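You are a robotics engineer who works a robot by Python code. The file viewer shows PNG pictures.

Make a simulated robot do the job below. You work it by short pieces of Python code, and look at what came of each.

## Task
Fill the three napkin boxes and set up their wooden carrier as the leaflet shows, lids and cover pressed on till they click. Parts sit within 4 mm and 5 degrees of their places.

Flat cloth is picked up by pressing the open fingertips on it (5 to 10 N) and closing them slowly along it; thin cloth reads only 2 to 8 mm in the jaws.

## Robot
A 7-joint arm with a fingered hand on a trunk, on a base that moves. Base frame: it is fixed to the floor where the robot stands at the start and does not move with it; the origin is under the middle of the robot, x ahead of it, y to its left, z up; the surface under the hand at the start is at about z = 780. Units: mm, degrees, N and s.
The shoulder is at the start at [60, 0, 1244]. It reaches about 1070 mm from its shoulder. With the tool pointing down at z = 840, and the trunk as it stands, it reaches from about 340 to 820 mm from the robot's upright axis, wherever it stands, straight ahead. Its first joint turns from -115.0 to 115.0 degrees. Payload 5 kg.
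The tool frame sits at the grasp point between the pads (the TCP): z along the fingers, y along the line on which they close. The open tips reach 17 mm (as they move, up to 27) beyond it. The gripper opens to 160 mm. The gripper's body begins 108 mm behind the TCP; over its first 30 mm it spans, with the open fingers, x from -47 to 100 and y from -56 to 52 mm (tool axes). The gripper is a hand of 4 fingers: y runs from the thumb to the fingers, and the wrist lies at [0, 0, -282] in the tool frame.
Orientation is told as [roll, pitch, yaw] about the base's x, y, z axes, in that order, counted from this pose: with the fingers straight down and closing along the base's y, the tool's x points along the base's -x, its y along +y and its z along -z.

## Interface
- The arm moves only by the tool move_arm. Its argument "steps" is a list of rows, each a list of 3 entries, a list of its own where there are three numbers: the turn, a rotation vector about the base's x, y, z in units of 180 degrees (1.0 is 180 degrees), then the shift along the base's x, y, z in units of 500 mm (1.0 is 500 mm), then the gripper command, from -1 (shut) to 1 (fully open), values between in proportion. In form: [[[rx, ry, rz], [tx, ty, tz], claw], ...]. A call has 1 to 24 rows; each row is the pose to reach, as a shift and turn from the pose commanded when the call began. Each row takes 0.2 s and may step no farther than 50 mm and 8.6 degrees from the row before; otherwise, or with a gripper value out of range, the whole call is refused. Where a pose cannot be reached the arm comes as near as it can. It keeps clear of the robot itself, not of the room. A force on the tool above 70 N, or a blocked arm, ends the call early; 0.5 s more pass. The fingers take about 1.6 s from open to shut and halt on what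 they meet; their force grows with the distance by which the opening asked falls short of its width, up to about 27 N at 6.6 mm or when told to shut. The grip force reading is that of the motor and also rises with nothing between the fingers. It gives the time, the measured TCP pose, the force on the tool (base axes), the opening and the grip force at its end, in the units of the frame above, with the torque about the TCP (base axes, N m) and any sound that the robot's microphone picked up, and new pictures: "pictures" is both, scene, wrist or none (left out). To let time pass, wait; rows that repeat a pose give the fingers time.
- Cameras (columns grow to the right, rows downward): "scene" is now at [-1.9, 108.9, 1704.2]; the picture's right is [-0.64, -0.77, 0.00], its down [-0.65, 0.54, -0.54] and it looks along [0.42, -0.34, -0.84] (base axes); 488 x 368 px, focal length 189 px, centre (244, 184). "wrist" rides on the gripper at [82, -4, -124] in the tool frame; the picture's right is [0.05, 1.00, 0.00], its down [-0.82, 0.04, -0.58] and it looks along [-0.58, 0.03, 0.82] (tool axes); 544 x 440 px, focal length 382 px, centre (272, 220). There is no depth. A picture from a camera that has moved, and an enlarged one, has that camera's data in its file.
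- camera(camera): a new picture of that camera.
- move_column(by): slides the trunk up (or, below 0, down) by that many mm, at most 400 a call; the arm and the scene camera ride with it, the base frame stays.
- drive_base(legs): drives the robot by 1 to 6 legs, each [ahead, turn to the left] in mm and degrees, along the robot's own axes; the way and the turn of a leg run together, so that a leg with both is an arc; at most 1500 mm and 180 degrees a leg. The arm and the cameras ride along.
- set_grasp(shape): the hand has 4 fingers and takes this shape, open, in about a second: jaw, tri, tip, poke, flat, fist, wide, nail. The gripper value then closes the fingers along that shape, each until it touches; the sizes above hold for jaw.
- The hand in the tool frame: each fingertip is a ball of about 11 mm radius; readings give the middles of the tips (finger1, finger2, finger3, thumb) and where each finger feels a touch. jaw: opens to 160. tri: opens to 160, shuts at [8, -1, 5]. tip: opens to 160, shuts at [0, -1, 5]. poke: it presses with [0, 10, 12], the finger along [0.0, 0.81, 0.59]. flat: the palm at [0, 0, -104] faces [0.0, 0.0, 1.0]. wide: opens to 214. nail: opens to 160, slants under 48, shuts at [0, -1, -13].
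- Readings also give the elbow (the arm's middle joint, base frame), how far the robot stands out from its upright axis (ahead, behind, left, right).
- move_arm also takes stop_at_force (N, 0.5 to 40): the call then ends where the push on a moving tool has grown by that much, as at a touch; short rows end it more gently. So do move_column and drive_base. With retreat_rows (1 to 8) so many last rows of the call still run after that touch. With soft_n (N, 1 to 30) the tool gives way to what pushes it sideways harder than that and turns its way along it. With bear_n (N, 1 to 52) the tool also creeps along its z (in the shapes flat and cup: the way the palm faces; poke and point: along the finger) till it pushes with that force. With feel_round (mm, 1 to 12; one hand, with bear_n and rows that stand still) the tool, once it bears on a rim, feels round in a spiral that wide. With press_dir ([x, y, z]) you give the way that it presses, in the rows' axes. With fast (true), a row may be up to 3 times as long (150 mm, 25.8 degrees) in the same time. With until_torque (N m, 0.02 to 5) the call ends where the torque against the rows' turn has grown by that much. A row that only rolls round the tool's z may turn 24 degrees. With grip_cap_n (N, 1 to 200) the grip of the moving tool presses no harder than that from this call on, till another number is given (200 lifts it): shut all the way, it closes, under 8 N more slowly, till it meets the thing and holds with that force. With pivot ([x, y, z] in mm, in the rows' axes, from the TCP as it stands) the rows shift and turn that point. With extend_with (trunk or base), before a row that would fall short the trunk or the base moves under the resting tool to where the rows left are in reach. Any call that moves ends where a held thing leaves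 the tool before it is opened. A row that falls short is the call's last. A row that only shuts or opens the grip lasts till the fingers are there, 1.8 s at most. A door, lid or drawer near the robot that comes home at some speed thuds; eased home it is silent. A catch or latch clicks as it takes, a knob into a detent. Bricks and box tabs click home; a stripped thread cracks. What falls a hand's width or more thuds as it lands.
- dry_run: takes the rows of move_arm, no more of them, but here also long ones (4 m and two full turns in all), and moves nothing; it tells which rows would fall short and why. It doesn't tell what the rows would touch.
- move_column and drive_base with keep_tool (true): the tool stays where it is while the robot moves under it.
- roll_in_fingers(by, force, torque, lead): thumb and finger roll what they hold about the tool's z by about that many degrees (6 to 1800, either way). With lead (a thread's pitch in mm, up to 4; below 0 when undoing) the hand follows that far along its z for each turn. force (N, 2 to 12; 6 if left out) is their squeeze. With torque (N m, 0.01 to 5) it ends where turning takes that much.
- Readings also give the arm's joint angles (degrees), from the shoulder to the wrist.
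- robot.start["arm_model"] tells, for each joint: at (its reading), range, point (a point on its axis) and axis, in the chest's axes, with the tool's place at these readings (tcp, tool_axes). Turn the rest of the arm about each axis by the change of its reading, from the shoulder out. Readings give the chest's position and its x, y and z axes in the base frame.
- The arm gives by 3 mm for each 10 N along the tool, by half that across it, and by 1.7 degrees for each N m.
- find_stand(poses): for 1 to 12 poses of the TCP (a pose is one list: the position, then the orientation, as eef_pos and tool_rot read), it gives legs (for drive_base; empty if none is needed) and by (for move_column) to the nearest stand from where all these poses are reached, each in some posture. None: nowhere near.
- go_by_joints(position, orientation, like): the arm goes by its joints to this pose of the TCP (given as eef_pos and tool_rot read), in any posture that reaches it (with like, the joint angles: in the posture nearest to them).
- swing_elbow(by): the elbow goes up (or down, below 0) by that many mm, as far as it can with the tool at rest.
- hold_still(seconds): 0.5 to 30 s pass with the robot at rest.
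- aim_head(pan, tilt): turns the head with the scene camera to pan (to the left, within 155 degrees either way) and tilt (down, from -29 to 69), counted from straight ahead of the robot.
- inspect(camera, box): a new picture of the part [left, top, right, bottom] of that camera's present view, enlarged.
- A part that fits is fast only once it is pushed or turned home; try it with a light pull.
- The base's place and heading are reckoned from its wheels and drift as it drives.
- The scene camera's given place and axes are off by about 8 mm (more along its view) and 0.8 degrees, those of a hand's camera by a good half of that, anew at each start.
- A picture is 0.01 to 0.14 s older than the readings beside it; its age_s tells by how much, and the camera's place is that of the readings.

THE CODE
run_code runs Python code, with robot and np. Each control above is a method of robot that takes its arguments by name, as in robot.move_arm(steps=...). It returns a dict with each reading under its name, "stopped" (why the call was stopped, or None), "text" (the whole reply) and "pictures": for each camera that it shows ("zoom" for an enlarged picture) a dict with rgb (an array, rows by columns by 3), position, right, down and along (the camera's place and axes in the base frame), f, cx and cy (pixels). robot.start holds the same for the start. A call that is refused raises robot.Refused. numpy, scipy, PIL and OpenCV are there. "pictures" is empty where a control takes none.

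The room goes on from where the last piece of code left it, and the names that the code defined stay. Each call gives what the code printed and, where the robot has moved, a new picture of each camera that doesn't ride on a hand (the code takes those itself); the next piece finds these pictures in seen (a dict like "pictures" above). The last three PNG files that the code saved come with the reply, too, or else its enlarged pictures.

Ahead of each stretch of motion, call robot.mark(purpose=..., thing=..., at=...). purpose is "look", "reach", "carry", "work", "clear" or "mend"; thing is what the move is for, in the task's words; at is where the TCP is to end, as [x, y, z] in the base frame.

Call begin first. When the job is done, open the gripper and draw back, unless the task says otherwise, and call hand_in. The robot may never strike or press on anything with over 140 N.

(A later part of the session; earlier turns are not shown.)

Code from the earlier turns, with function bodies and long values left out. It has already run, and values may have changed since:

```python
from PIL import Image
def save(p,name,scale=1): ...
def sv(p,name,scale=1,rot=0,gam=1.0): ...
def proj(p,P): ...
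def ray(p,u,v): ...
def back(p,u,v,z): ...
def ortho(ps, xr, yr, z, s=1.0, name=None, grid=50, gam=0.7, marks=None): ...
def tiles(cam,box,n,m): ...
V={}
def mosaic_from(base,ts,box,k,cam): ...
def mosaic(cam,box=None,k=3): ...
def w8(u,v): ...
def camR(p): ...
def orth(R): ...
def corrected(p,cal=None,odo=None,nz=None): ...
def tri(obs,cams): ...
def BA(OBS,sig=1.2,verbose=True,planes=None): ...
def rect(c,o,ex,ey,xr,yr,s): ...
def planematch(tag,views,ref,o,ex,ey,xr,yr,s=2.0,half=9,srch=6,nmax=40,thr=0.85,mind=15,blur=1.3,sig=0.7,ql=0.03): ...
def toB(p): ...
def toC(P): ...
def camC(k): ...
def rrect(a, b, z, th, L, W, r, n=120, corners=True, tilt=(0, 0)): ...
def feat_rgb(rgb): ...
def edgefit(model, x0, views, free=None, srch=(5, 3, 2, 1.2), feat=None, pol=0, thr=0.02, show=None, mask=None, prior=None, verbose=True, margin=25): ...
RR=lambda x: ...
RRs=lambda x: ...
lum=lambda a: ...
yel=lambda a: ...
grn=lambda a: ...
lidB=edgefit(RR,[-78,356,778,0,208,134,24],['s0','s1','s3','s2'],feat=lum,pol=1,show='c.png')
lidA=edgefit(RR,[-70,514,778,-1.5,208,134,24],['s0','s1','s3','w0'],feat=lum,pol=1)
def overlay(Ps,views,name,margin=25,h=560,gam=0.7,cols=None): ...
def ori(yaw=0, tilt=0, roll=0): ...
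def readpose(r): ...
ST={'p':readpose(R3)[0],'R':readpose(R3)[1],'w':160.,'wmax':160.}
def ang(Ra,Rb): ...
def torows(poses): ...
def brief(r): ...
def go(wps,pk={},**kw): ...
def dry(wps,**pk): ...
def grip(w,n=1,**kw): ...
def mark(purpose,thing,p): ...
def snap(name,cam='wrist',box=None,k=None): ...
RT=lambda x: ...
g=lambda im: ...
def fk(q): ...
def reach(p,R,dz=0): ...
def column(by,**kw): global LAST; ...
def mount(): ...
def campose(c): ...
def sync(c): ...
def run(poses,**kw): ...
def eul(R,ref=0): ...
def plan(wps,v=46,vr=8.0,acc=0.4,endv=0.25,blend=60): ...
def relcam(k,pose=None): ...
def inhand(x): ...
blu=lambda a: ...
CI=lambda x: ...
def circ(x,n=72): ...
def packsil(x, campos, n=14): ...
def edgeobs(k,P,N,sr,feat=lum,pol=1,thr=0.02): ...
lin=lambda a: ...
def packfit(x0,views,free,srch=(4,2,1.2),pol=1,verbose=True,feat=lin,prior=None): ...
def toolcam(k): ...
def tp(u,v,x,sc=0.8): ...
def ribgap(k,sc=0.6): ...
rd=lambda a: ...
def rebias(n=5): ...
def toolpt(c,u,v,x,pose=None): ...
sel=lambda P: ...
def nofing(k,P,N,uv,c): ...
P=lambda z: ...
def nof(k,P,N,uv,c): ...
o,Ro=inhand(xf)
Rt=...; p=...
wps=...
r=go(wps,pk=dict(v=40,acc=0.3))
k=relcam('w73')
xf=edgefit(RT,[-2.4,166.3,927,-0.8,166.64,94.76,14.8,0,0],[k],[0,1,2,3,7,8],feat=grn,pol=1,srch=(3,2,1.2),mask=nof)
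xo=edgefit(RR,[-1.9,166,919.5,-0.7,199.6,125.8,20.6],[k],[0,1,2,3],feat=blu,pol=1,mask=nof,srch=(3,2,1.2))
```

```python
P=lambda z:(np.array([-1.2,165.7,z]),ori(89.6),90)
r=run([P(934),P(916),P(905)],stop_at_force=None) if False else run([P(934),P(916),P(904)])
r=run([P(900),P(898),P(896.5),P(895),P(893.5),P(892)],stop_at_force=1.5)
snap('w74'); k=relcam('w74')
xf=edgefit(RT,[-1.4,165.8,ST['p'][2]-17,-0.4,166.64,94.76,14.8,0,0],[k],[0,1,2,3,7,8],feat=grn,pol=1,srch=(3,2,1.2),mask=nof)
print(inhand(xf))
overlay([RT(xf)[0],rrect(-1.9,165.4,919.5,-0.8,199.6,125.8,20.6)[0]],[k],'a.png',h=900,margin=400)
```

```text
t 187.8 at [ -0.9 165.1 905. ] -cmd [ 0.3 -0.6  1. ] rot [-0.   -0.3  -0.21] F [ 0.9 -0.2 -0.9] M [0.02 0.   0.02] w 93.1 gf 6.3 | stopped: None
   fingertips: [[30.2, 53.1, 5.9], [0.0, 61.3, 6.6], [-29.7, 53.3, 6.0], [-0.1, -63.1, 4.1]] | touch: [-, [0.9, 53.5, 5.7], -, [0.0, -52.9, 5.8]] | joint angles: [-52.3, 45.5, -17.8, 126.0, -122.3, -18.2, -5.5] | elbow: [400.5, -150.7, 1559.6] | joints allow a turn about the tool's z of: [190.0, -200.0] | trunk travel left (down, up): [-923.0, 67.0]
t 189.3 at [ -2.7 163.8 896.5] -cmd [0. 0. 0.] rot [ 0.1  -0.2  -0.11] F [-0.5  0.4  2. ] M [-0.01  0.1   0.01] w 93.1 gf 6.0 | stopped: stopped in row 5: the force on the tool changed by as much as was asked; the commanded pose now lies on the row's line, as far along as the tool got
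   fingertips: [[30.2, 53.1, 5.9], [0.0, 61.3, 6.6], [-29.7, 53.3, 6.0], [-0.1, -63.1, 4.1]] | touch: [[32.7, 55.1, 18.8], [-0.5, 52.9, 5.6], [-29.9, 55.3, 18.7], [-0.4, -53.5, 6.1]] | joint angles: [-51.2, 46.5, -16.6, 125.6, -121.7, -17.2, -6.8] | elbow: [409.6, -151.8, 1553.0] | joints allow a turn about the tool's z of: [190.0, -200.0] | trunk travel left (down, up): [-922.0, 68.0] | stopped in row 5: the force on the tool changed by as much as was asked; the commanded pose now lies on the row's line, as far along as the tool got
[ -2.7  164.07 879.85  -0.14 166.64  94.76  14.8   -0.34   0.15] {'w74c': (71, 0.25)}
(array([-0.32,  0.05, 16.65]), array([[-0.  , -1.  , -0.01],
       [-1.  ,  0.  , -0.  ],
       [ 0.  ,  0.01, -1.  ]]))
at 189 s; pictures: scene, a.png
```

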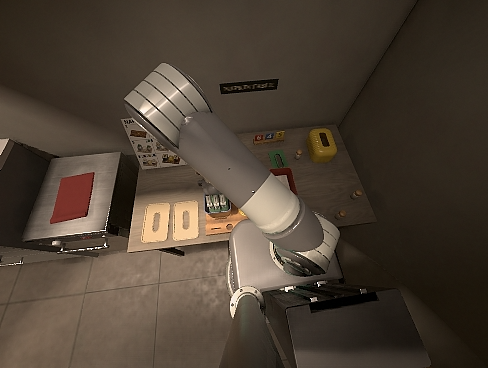

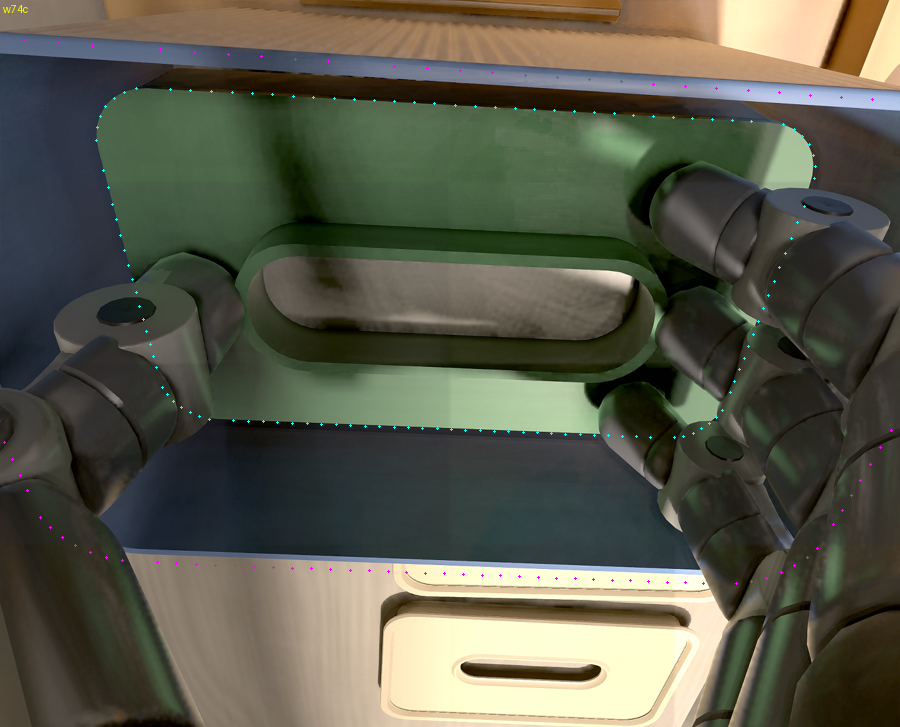

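```python
ST['p']=np.array([-1.2,165.7,896.2]); ST['R']=ori(89.6); k=relcam('w74',(ST['p'],ST['R']))
xf=edgefit(RT,[-1.4,165.8,879.5,-0.2,166.64,94.76,14.8,0,0],[k],[0,1,2,3,7,8],feat=grn,pol=1,srch=(3,2,1.2),mask=nof)
c=camC(k); s=1632/900
for z in (918,919.5):
    print(z,'near outer',back(c,450*s,60.5*s,z).round(1),'near inner',back(c,450*s,80*s,z).round(1),'far inner',back(c,450*s,560*s,z).round(1),'far outer',back(c,450*s,565*s,z).round(1))
ortho(c,(-60,60),(90,240),919.5,7,'a.png',grid=10,gam=0.8);
```

```text
[ -1.23 166.03 879.52  -0.13 166.64  94.76  14.8   -0.33   0.17] {'w74c': (71, 0.23)}
918 near outer [  2.9 103.2 918. ] near inner [  2.7 106.1 918. ] far inner [ -3.4 225.9 918. ] far outer [ -3.5 228.  918. ]
919.5 near outer [  2.9 103.  919.5] near inner [  2.7 105.8 919.5] far inner [ -3.2 223.9 919.5] far outer [ -3.4 226.  919.5]
at 189 s; pictures: a.png
```

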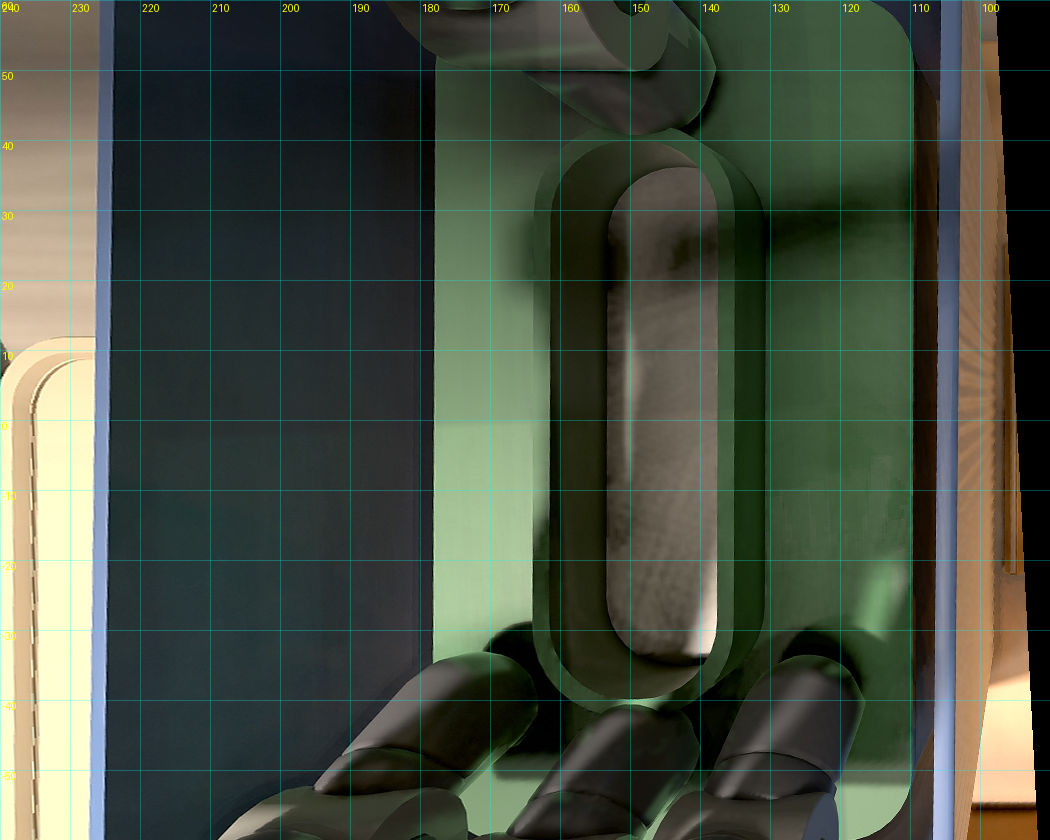

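```python
mark('clear','green follower in the blue box',(-1.2,165.7,960))
p=ST['p']+[0,0,0.9]
r=run([(p,ST['R'],90),(p,ST['R'],113)])
snap('w75'); k=relcam('w75')
xf=edgefit(RR,[-1.2,166,879,-0.2,166.64,94.76,14.8],[k],[0,1,2,3],feat=grn,pol=1,srch=(4,3,2,1.2),mask=nof,show='a.png')
snap('s75','scene',[255,135,320,190])
f2n=edgefit(RR,[222.3,-210.7,783,5.45,166.64,94.76,14.8],['s75'],[0,1,3],feat=grn,pol=1,srch=(4,3,2,1.2),show='b.png')
```

```text
t 190.7 at [ -1.3 164.9 897.9] -cmd [-0.1 -0.8  0.8] rot [ 0.2  -0.4  -0.11] F [-1.   0.6 -0.7] M [ 0.02 -0.01 -0.04] w 112.2 gf 0.0 | stopped: None
   fingertips: [[30.3, 66.9, 5.7], [-0.5, 66.3, 6.4], [-30.1, 67.5, 6.6], [-0.9, -69.1, 3.8]] | joint angles: [-51.2, 46.3, -16.6, 125.8, -121.7, -17.0, -6.9] | elbow: [409.4, -151.5, 1552.0] | joints allow a turn about the tool's z of: [190.0, -200.0] | trunk travel left (down, up): [-922.0, 68.0]
[ -1.48 166.17 879.1   -0.23 166.64  94.76  14.8 ] {'w75c': (74, 0.27)}
[ 222.84 -210.84  783.      5.47  166.64   94.76   14.8 ] {'s75': (81, 0.01)}
at 191 s; pictures: scene, a.png, b.png
```

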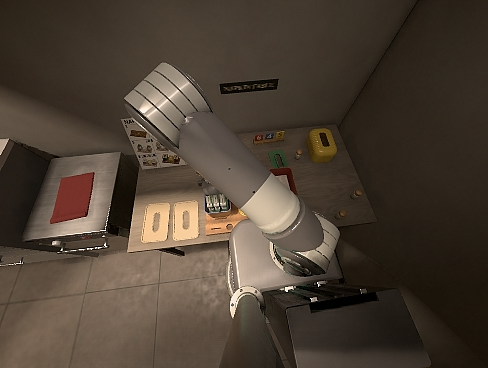

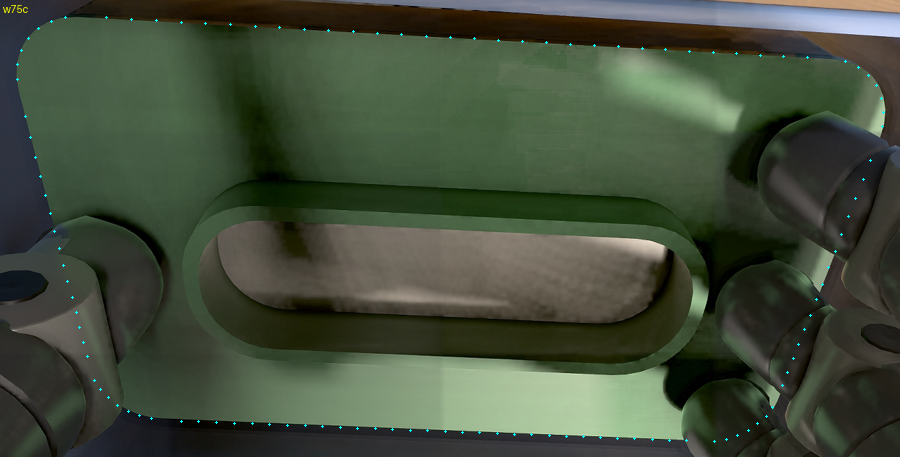

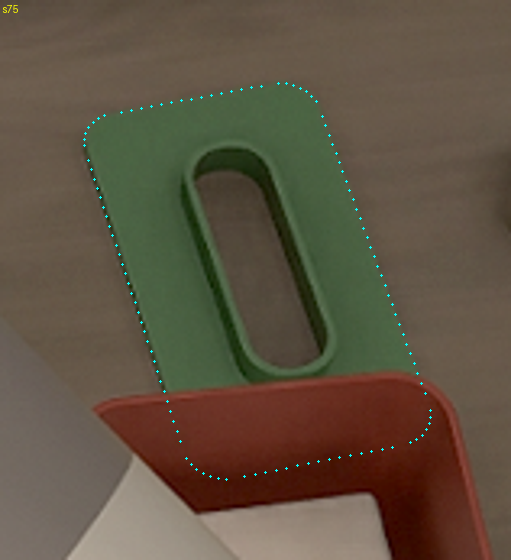

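```python
Rf=ori(95.45); gf=np.array([222.8,-210.8,808])+Rf@np.array([0,0.5,0])
mark('reach','green follower (for the red box)',(gf[0],gf[1],801))
p=ST['p']
wps=[((p[0],p[1],968),None,113,22),((205,-165,962),ori(95),120,50),((gf[0],gf[1],880),Rf,120,40),(gf,Rf,120)]
ps=plan(wps,acc=0.34)
for p,R,w in ps: print(p.round(0),eul(R).round(0),round(w))
r=go(wps,pk=dict(acc=0.34))
snap('w76'); k=relcam('w76')
xf=edgefit(RR,[222.8,-210.8,783.5,5.45,166.64,94.76,14.8],[k],[0,1,2,3],feat=grn,pol=1,srch=(4,3,2,1.2),mask=nof)
print(inhand(xf)); overlay([RR(xf)[0]],[k],'a.png',h=900,margin=400)
```

```text
[ -1. 166. 912.] [90. -0.  0.] 113
[ -1. 166. 942.] [90. -0.  0.] 113
[ 13. 143. 968.] [90. -0.  0.] 113
[ 36. 105. 967.] [91. -0.  0.] 114
[ 60.  68. 966.] [91. -0.  0.] 115
[ 83.  30. 966.] [92. -0.  0.] 116
[107.  -7. 965.] [92. -0.  0.] 117
[130. -45. 964.] [93. -0.  0.] 117
[153. -82. 964.] [94. -0.  0.] 118
[ 177. -120.  963.] [94. -0.  0.] 119
[ 199. -156.  954.] [95. -0.  0.] 120
[ 213. -186.  925.] [95. -0.  0.] 120
[ 220. -204.  885.] [95. -0.  0.] 120
[ 222. -211.  845.] [95. -0.  0.] 120
[ 222. -211.  819.] [95. -0.  0.] 120
[ 222. -211.  808.] [95. -0.  0.] 120
rows 16
t 194.4 at [ 220.7 -211.5  809.4] -cmd [-1.6 -0.6  1.4] rot [ 0.11 -0.09 -0.06] F [0.3 0.7 0.4] M [0.01 0.02 0.04] w 119.3 gf 0.0 | stopped: None
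   fingertips: [[29.7, 69.9, 6.9], [-0.1, 69.6, 6.2], [-30.0, 69.9, 7.5], [-0.1, -71.7, 4.0]] | joint angles: [-1.6, 68.8, -22.0, 91.0, -125.8, -34.1, -43.0] | elbow: [539.7, -414.8, 1420.4] | joints allow a turn about the tool's z of: [220.0, -150.0] | trunk travel left (down, up): [-922.0, 68.0]
[ 222.99 -209.59  784.05    5.6   166.64   94.76   14.8 ] {'w76c': (74, 0.25)}
(array([-1.19, -0.8 , 23.95]), array([[-0., -1.,  0.],
       [-1.,  0.,  0.],
       [ 0.,  0., -1.]]))
at 194 s; pictures: scene, a.png
```

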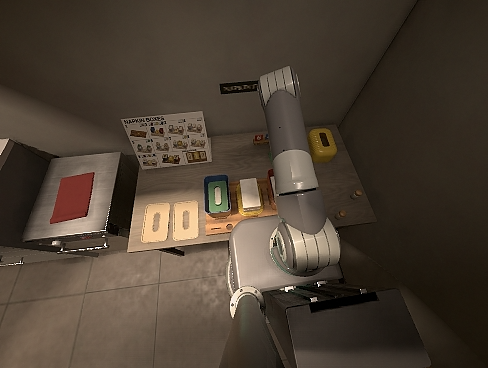

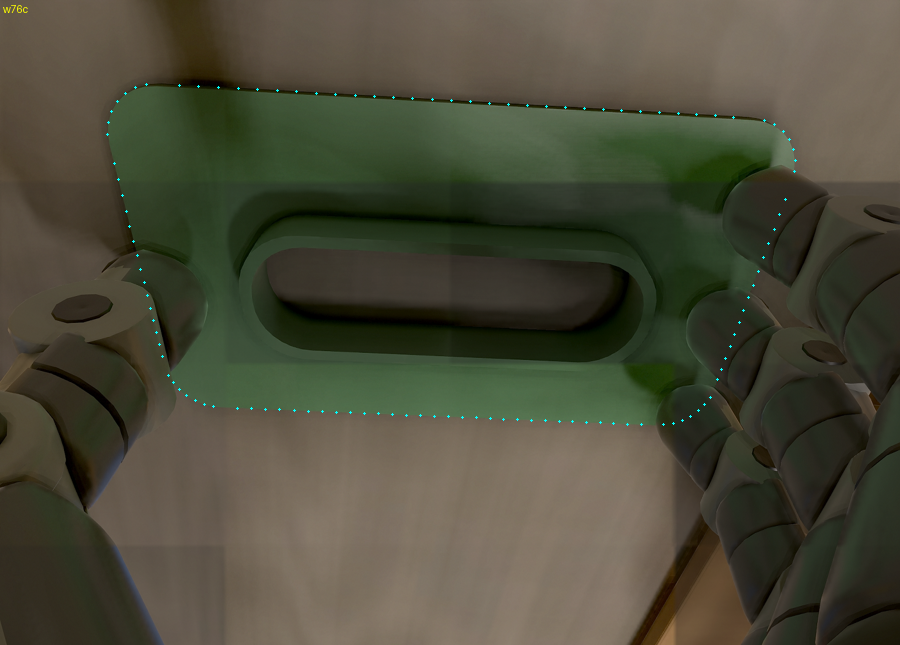

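```python
p=ST['p']+ST['R']@np.array([-1.25,-0.2,0]); Rf=ori(95.6)
r=run([((p[0],p[1],803.5),Rf,116),((p[0],p[1],801.1),Rf,114)],stop_at_force=3)
r=grip(90,grip_cap_n=6)
mark('carry','green follower into the red box',(-0.6,-164.5,896))
p=ST['p'].copy()
r=run([(p+[0,0,4],ST['R'],90),(p+[0,0,15],ST['R'],90)])
snap('w77'); k=relcam('w77')
xf=edgefit(RT,[223,-209.6,799,5.6,166.64,94.76,14.8,0,0],[k],[0,1,2,3,7,8],feat=grn,pol=1,srch=(3,2,1.2),mask=nof)
print(inhand(xf)); overlay([RT(xf)[0]],[k],'a.png',h=700,margin=400)
```

```text
t 195.3 at [ 222.4 -209.5  802.3] -cmd [-0.   0.1  1.2] rot [ 0.11 -0.09  0.09] F [-0.3  0.9  0.5] M [ 0.01  0.   -0.02] w 115.4 gf 0.1 | stopped: None
   fingertips: [[29.5, 67.7, 7.3], [0.7, 67.6, 5.5], [-30.3, 67.8, 7.0], [0.2, -67.8, 3.5]] | joint angles: [-1.5, 69.7, -21.7, 90.3, -125.7, -33.9, -43.3] | elbow: [537.8, -418.3, 1412.8] | joints allow a turn about the tool's z of: [220.0, -150.0] | trunk travel left (down, up): [-922.0, 68.0]
t 196.4 at [ 222.3 -209.5  802.5] -cmd [-0.1  0.1  1.4] rot [ 0.11 -0.09  0.09] F [ 0.5 -0.4  0.6] M [-0.02  0.02  0.  ] w 101.6 gf 5.6 | stopped: None
   mean force: [0.02, -0.05, 0.36] | fingertips: [[30.5, 58.4, 7.0], [-0.4, 62.9, 5.9], [-30.1, 58.8, 7.2], [0.1, -62.6, 3.9]] | touch: [-, [0.4, 53.4, 6.3], -, [-0.2, -52.5, 5.6]] | joint angles: [-1.5, 69.7, -21.7, 90.3, -125.7, -33.9, -43.4] | elbow: [537.8, -418.3, 1412.8] | joints allow a turn about the tool's z of: [220.0, -150.0] | trunk travel left (down, up): [-922.0, 68.0]
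t 197.3 at [ 222.  -210.   817.4] -cmd [-0.3 -0.4  1.3] rot [ 0.11 -0.09  0.09] F [ 0.7 -0.9  0.4] M [-0.02  0.01 -0.01] w 98.5 gf 6.6 | stopped: None
   fingertips: [[29.8, 57.8, 6.9], [-0.4, 62.9, 5.9], [-30.1, 58.1, 6.9], [-0.3, -61.9, 4.3]] | touch: [-, [-0.2, 53.5, 6.1], -, [0.6, -51.8, 5.6]] | joint angles: [-2.0, 67.8, -22.4, 91.7, -125.8, -34.7, -43.0] | elbow: [534.2, -411.1, 1424.7] | joints allow a turn about the tool's z of: [220.0, -150.0] | trunk travel left (down, up): [-922.0, 68.0]
[ 221.29 -209.4   798.4     5.31  166.64   94.76   14.8     0.54    0.14] {'w77c': (71, 0.04)}
(array([-0.29,  1.07, 17.7 ]), array([[ 0.01, -1.  ,  0.01],
       [-1.  , -0.01, -0.  ],
       [ 0.  , -0.01, -1.  ]]))
at 197 s; pictures: scene, a.png
```

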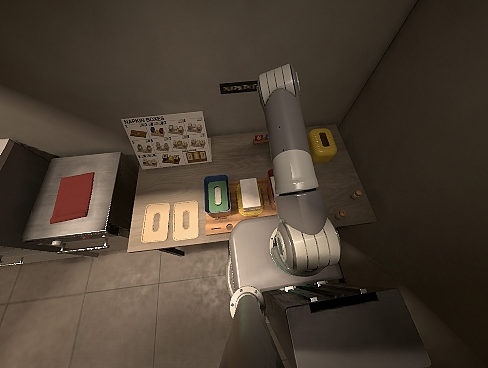

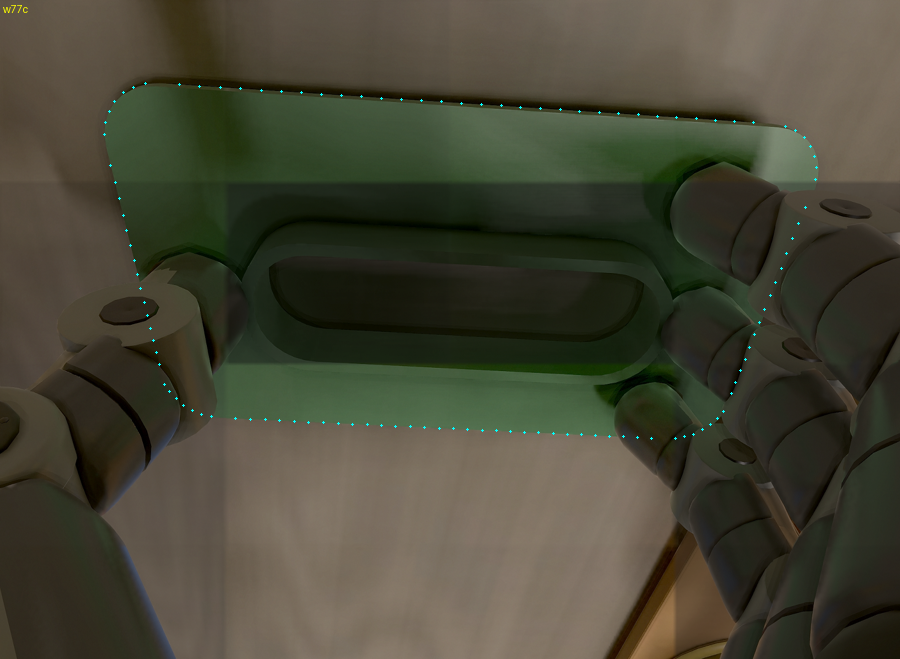

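```python
Rt=ori(89.8)
wps=[((220,-209,966),None,None,42),((0.5,-164.8,966),Rt,None,14),((0.5,-164.8,945),None,None)]
ps=plan(wps,v=40,acc=0.3)
for p,R,w in ps: print(p.round(0),eul(R).round(0),round(w))
r=go(wps,pk=dict(v=40,acc=0.3))
snap('w78'); k=relcam('w78')
xf=edgefit(RT,[-0.6,-164.5,927.4,-0.5,166.64,94.76,14.8,0,0],[k],[0,1,2,3,7,8],feat=grn,pol=1,srch=(3,2,1.2),mask=nof)
print(inhand(xf))
xo=edgefit(RR,[-0.6,-164.3,918,-0.7,199.6,125.8,20.6],[k],[0,1,2,3],feat=rd,pol=1,mask=nof,srch=(3,2,1.2))
overlay([RT(xf)[0],RR(xo)[0]],[k],'a.png',h=900,margin=400)
```

```text
[ 222. -210.  828.] [96. -0.  0.] 90
[ 222. -209.  852.] [96. -0.  0.] 90
[ 221. -209.  887.] [96. -0.  0.] 90
[ 221. -209.  927.] [96. -0.  0.] 90
[ 203. -206.  960.] [95. -0.  0.] 90
[ 166. -198.  966.] [94. -0.  0.] 90
[ 127. -190.  966.] [93. -0.  0.] 90
[  88. -182.  966.] [92. -0.  0.] 90
[  49. -175.  966.] [91. -0.  0.] 90
[  16. -168.  966.] [90. -0.  0.] 90
[   1. -165.  955.] [90. -0.  0.] 90
[   0. -165.  945.] [90. -0.  0.] 90
rows 12
t 200.1 at [  -1.3 -165.7  945.8] -cmd [-1.8 -0.9  0.8] rot [-0.   -0.1  -0.11] F [ 0.3  0.3 -0.4] M [0.01 0.01 0.02] w 97.3 gf 5.7 | stopped: None
   fingertips: [[30.2, 56.1, 7.6], [0.6, 62.3, 5.5], [-29.5, 57.4, 6.5], [-0.3, -61.9, 4.3]] | touch: [-, [0.6, 54.1, 6.0], -, [0.0, -51.9, 6.3]] | joint angles: [-0.9, 35.4, -17.7, 139.1, -119.8, -14.0, -64.1] | elbow: [420.5, -397.1, 1609.5] | joints allow a turn about the tool's z of: [250.0, -140.0] | trunk travel left (down, up): [-922.0, 68.0]
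[  -0.1  -164.53  927.18   -0.48  166.64   94.76   14.8     0.72    0.45] {'w78c': (72, 0.23)}
(array([-0.27,  0.61, 17.82]), array([[ 0.  , -1.  ,  0.01],
       [-1.  , -0.  , -0.01],
       [ 0.01, -0.01, -1.  ]]))
[   2.6  -162.29  914.77   -0.64  199.6   125.8    20.6 ] {'w78c': (71, 0.04)}
at 200 s; pictures: scene, a.png
```

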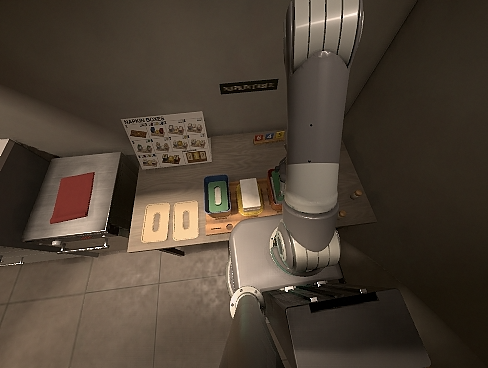

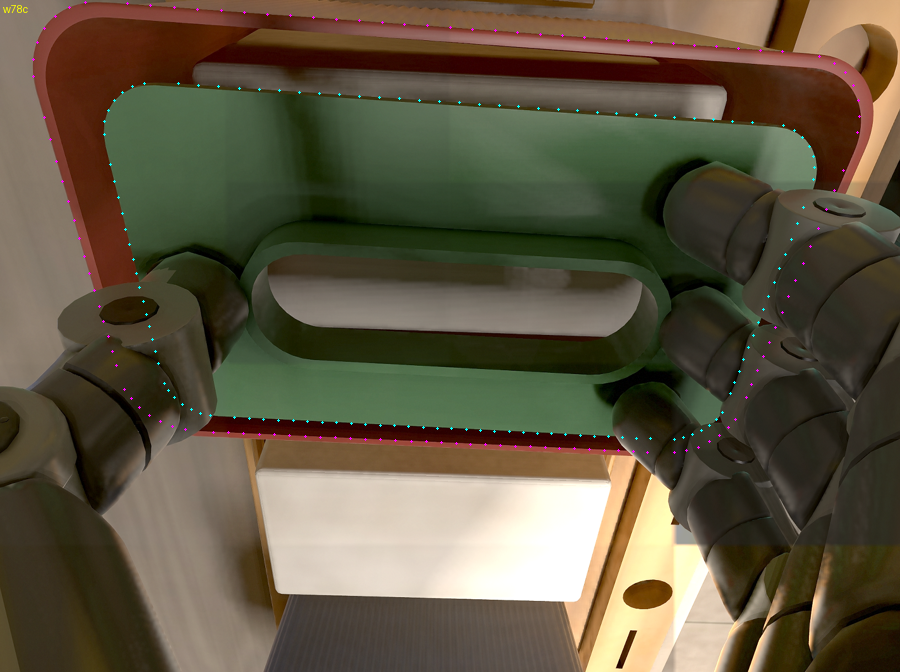

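```python
c=camC(k)
ortho(c,(-110,110),(-240,-85),918.0,6,'a.png',grid=10,gam=0.7);
ortho(c,(-110,110),(-240,-85),874.5,6,'b.png',grid=10,gam=0.7);
```

```text
at 200 s; pictures: a.png, b.png
```

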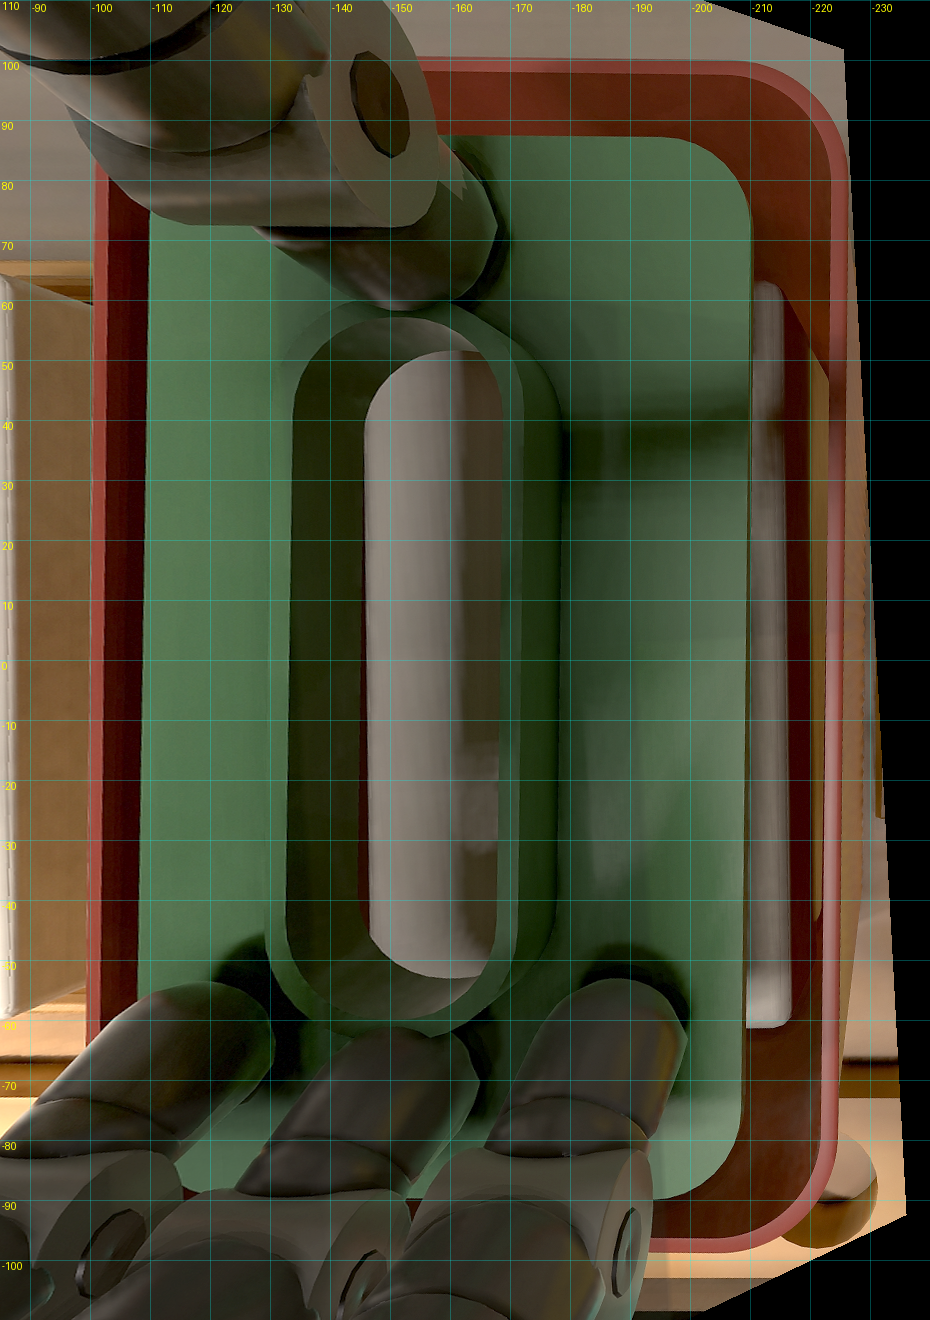

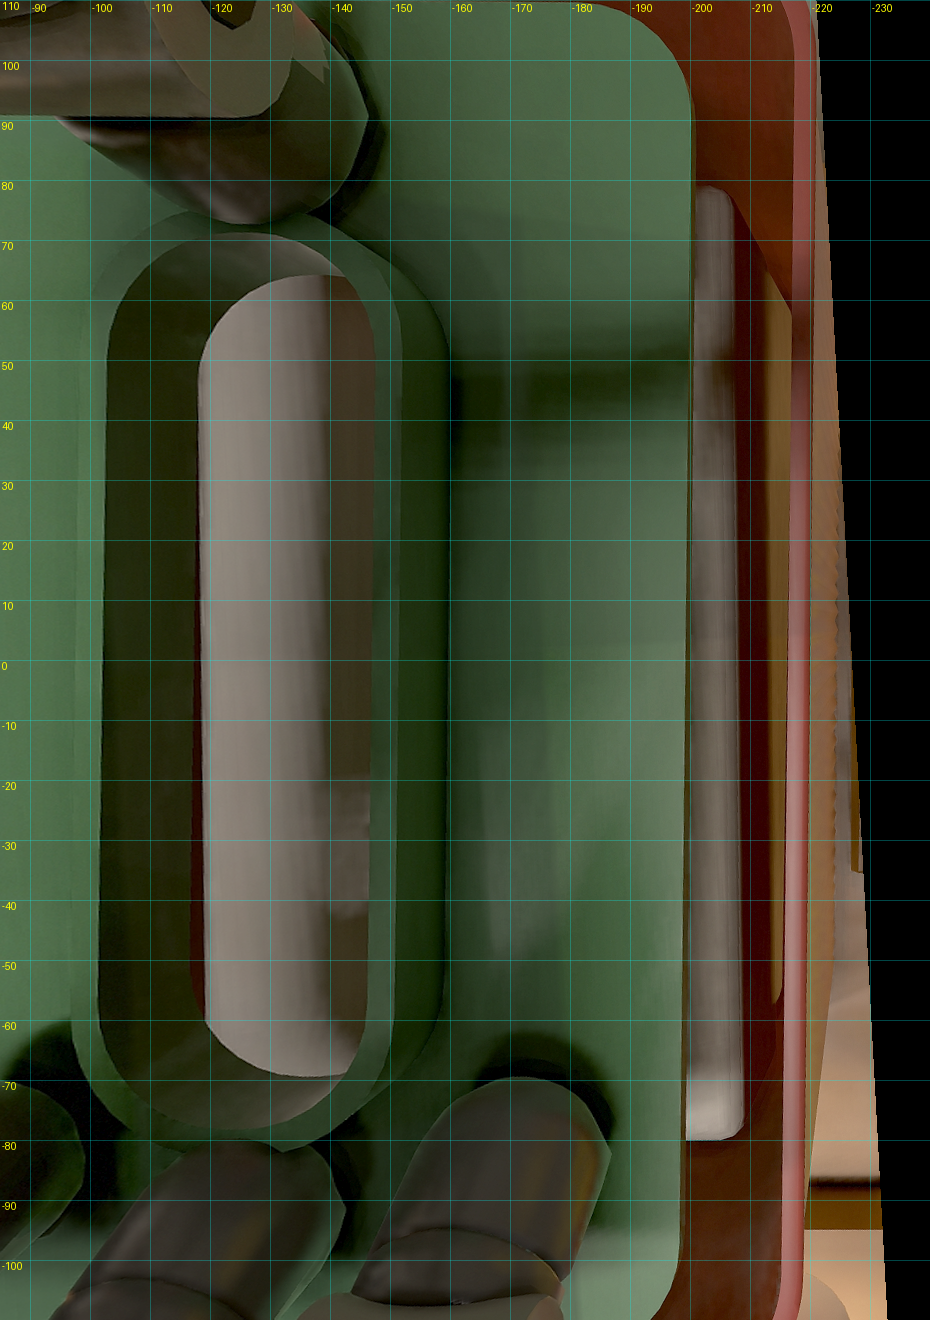

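```python
P=lambda z:(np.array([1.2,-163.5,z]),ori(90.0),90)
r=run([P(935),P(917),P(904)])
r=run([P(900),P(898),P(896.5),P(895),P(893.5),P(892)],stop_at_force=1.5)
zt=readpose(r)[0][2]-0.8; ST['p']=np.array([1.2,-163.5,zt]); ST['R']=ori(90.0)
snap('w79'); k=relcam('w79')
xf=edgefit(RT,[0.6,-163.2,ST['p'][2]-17.5,-0.2,166.64,94.76,14.8,0,0],[k],[0,1,2,3,7,8],feat=grn,pol=1,srch=(3,2,1.2),mask=nof)
print(inhand(xf))
ortho(camC(k),(-60,60),(-240,-90),918.7,6,'a.png',grid=10,gam=0.7);
snap('s79','scene',[135,190,215,250])
```

```text
t 201.1 at [   0.3 -163.4  902.4] -cmd [-0.9  0.1 -1.6] rot [ 0.    0.   -0.31] F [-0.3 -0.2 -0.1] M [-0.01 -0.01  0.02] w 97.3 gf 5.9 | stopped: None
   fingertips: [[30.2, 56.1, 7.6], [0.6, 62.3, 5.5], [-29.5, 57.4, 6.5], [-0.3, -61.9, 4.3]] | touch: [-, [-0.1, 54.9, 6.0], -, [-0.1, -52.5, 6.7]] | joint angles: [11.3, 41.6, -4.8, 137.0, -115.6, -4.0, -75.1] | elbow: [433.6, -453.0, 1574.7] | joints allow a turn about the tool's z of: [260.0, -140.0] | trunk travel left (down, up): [-922.0, 68.0]
t 202.6 at [   0.9 -163.9  897.3] -cmd [-0.3 -0.4 -0. ] rot [-0.   -0.1  -0.11] F [-0.4 -0.6  0.6] M [-0.01 -0.06  0.  ] w 96.6 gf 5.8 | stopped: stopped in row 5: the force on the tool changed by as much as was asked; the commanded pose now lies on the row's line, as far along as the tool got
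   fingertips: [[30.0, 55.3, 6.2], [0.6, 62.3, 5.5], [-29.5, 57.4, 6.5], [-0.3, -61.9, 4.3]] | touch: [-, [0.1, 54.3, 6.3], -, [0.5, -51.7, 6.4]] | joint angles: [14.3, 42.7, -1.8, 136.6, -116.0, -1.6, -76.9] | elbow: [433.8, -465.6, 1573.8] | joints allow a turn about the tool's z of: [360.0, -140.0] | trunk travel left (down, up): [-923.0, 67.0] | stopped in row 5: the force on the tool changed by as much as was asked; the commanded pose now lies on the row's line, as far along as the tool got
[   0.77 -163.31  879.16   -0.15  166.64   94.76   14.8     0.63    0.3 ] {'w79c': (72, 0.17)}
(array([-0.19,  0.43, 17.34]), array([[ 0.  , -1.  ,  0.01],
       [-1.  , -0.  , -0.01],
       [ 0.01, -0.01, -1.  ]]))
at 203 s; pictures: scene, a.png
```

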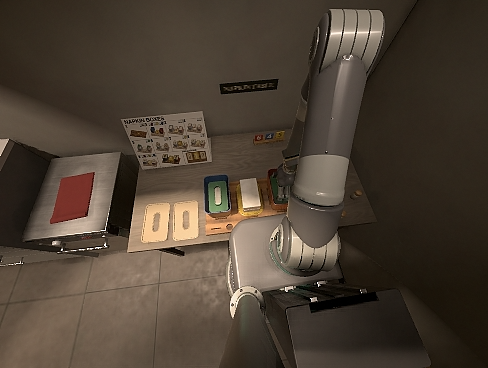

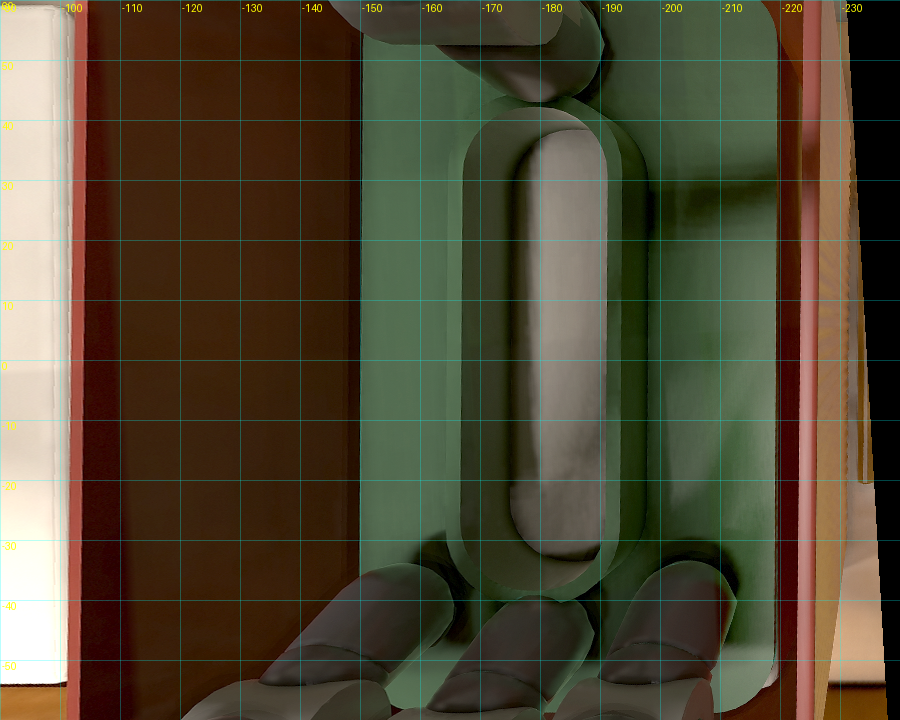

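```python
mark('clear','green follower in the red box',(1.2,-163.5,960))
r=grip(114)
snap('w80'); k=relcam('w80')
xf=edgefit(RR,[0.7,-163.3,878.5,-0.2,166.64,94.76,14.8],[k],[0,1,2,3],feat=grn,pol=1,srch=(4,3,2,1.2),mask=nof)
print(lidA,lidB)
lB=edgefit(RR,list(lidB),['s79'],[0,1,3],feat=lum,pol=1); lA=edgefit(RR,list(lidA),['s79'],[0,1,3],feat=lum,pol=1)
overlay([RR(lB)[0],RR(lA)[0]],['s79'],'a.png',h=900,margin=30,gam=1.3)
im=Image.fromarray(V['w74']['rgb'][1000:1320,640:1340]).resize((1750,800),Image.BICUBIC); im.save('b.png')
```

```text
t 204.2 at [   0.7 -163.7  897.1] -cmd [-0.5 -0.2  0.6] rot [ 0.    0.   -0.01] F [ 0.1 -1.3 -1. ] M [ 0.01 -0.01  0.02] w 113.1 gf 0.1 | stopped: None
   mean force: [0.02, -0.09, 0.09] | fingertips: [[29.6, 66.9, 7.5], [0.1, 68.2, 5.6], [-30.5, 66.3, 6.7], [-0.4, -69.2, 4.7]] | joint angles: [14.0, 42.7, -2.0, 136.6, -116.0, -1.8, -76.8] | elbow: [429.9, -468.1, 1573.5] | joints allow a turn about the tool's z of: [360.0, -140.0] | trunk travel left (down, up): [-923.0, 67.0]
[   0.08 -163.74  880.17   -0.23  166.64   94.76   14.8 ] {'w80c': (70, 0.25)}
[-74.4  506.12 797.75  -1.94 205.24 130.92  20.81] [-81.17 350.79 797.1    0.72 205.14 130.74  20.35]
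[-81.65 350.82 797.1    0.66 205.14 130.74  20.35] {'s79': (118, 0.24)}
[-74.73 506.   797.75  -1.98 205.24 130.92  20.81] {'s79': (118, 0.24)}
at 204 s; pictures: scene, a.png, b.png
```

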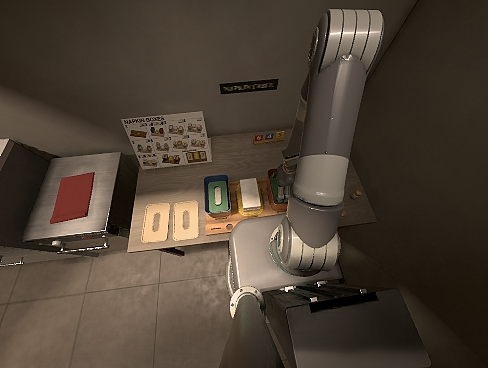

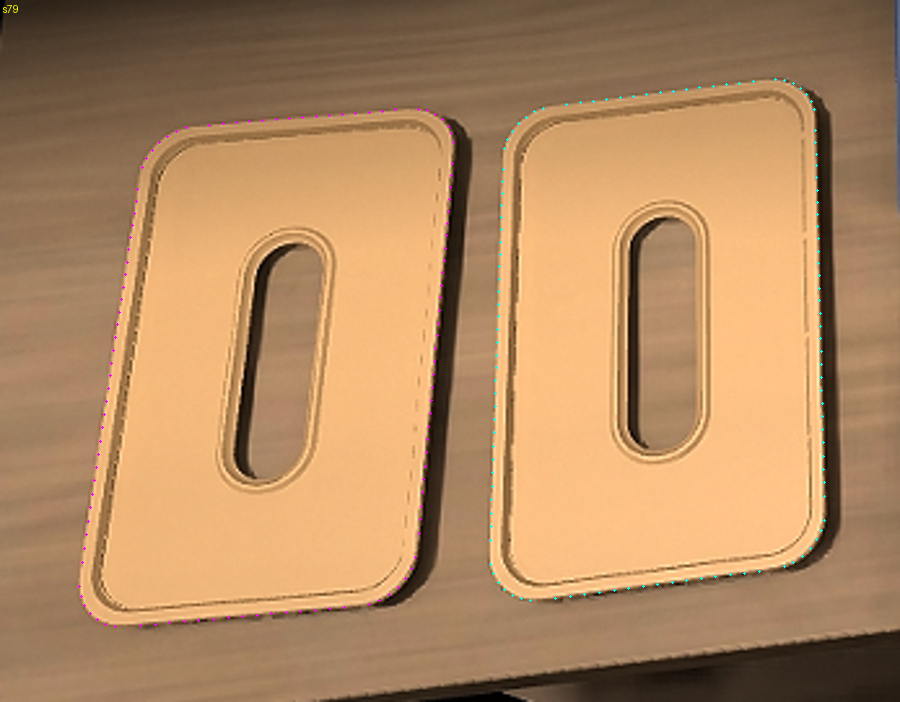

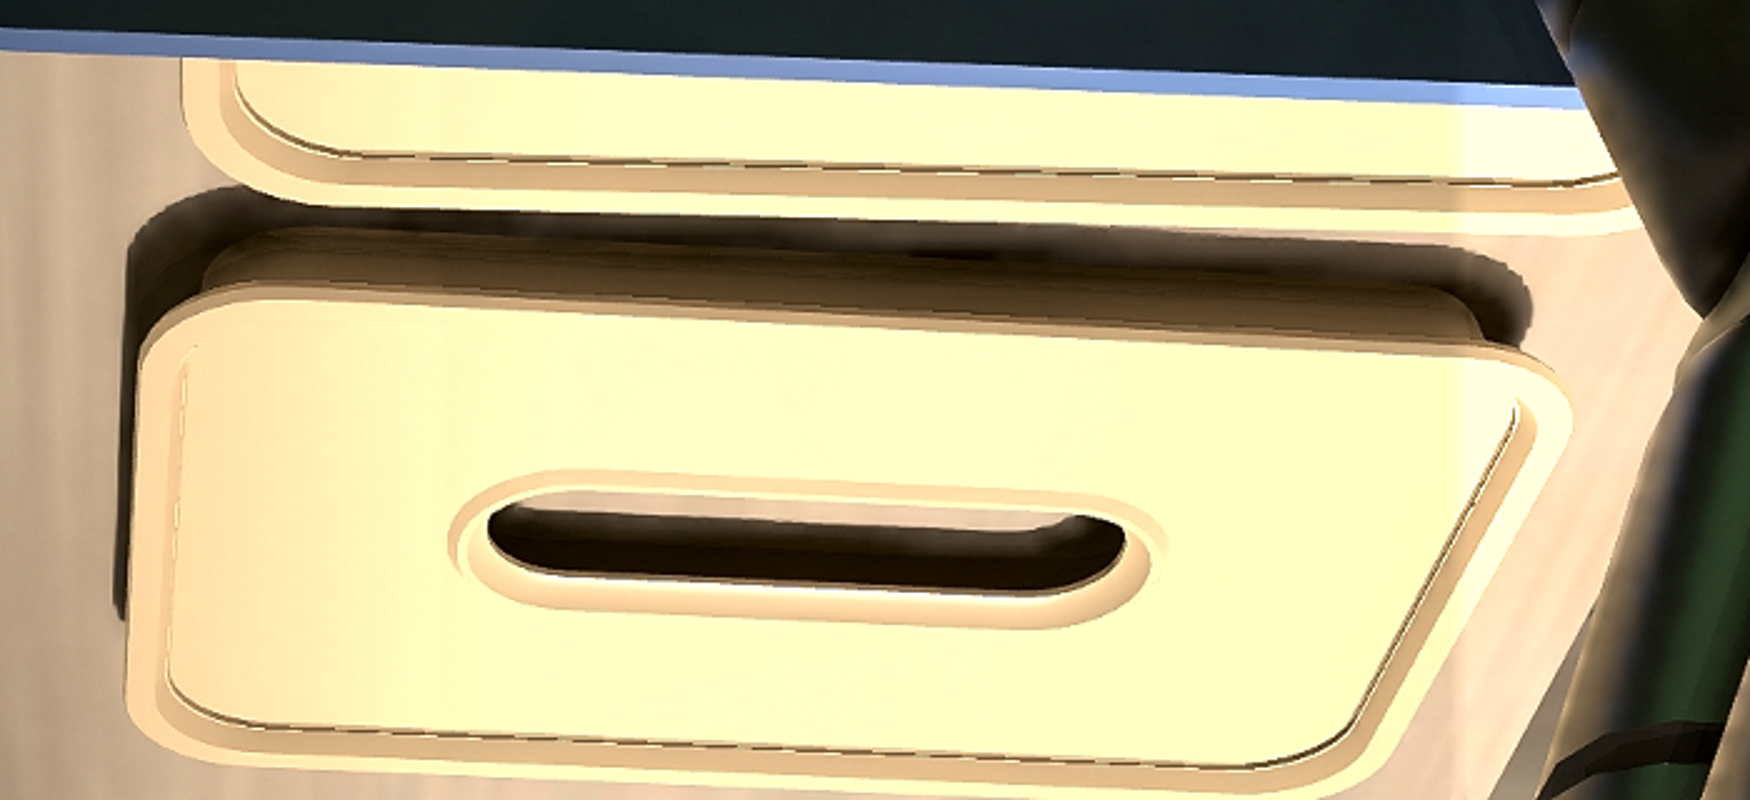

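```python
Rl=ori(0.3); gl=np.array([-82,349.9,828])
mark('reach','lid (for the blue box)',(gl[0],gl[1],799))
p=ST['p']
wps=[((p[0],p[1],968),None,114,22),((-65,325,962),ori(3),136.5,40),((gl[0],gl[1],885),Rl,136.5,30),(gl,Rl,136.5)]
ps=plan(wps,acc=0.34)
for p,R,w in ps: print(p.round(0),eul(R).round(0),round(w),round(reach(p,R,70)))
dry(wps,acc=0.34)
```

```text
[   1. -164.  911.] [90. -0.  0.] 114 357
[   1. -164.  941.] [90. -0.  0.] 114 348
[  -2. -138.  968.] [86. -0.  0.] 115 334
[ -8. -96. 967.] [78. -0.  0.] 117 324
[-14. -53. 967.] [70. -0.  0.] 119 320
[-20. -10. 966.] [63. -0.  0.] 121 321
[-25.  33. 966.] [55. -0.  0.] 123 328
[-31.  76. 965.] [47. -0.  0.] 125 341
[-37. 118. 965.] [40. -0.  0.] 127 358
[-43. 161. 964.] [32. -0.  0.] 129 380
[-49. 204. 963.] [25. -0.  0.] 131 405
[-54. 247. 963.] [17. -0.  0.] 133 433
[-60. 290. 962.] [ 9. -0.  0.] 135 463
[-68. 327. 944.] [ 3. -0.  0.] 136 492
[-78. 343. 905.] [ 1. -0.  0.] 136 510
[-82. 350. 865.] [ 0. -0.  0.] 136 524
[-82. 350. 839.] [ 0. -0.  0.] 136 533
[-82. 350. 828.] [ 0. -0.  0.] 136 537
18 rows: every row is in reach
fingertips at the last pose, as now bent (base frame): [[482.0, 98.0, 821.0], [512.0, 93.0, 822.0], [541.0, 86.0, 821.0], [483.0, -41.0, 824.0]]
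at 204 s; pictures: scene
```

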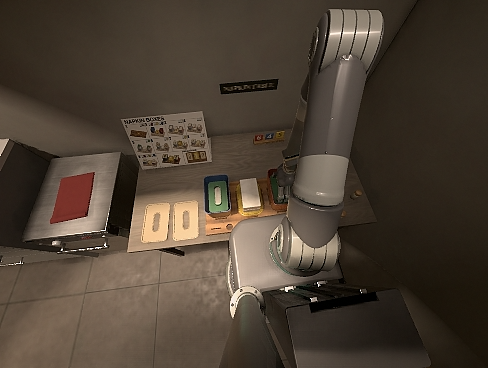

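```python
r=go(wps,pk=dict(acc=0.34))
snap('w81'); k=relcam('w81'); snap('s81','scene',[225,155,320,230])
sv(V['w81'],'a.png',1,gam=1.2); sv(V['s81'],'b.png',2,gam=0.8)
```

```text
rows 18
t 208.2 at [-82.6 349.6 828.2] -cmd [-0.6 -0.3  0.2] rot [ 0.   -0.3   0.29] F [-0.2  0.6 -0.5] M [-0.02 -0.01 -0.02] w 136.1 gf 0.1 | stopped: None
   fingertips: [[29.9, 78.1, 6.8], [-0.6, 79.2, 6.3], [-29.7, 78.7, 6.5], [0.4, -81.3, 4.8]] | joint angles: [-84.8, 65.3, -30.1, 105.6, -104.2, -34.2, 107.1] | elbow: [287.5, 3.7, 1445.5] | joints allow a turn about the tool's z of: [60.0, -310.0] | trunk travel left (down, up): [-923.0, 67.0]
at 208 s; pictures: scene, a.png, b.png
```

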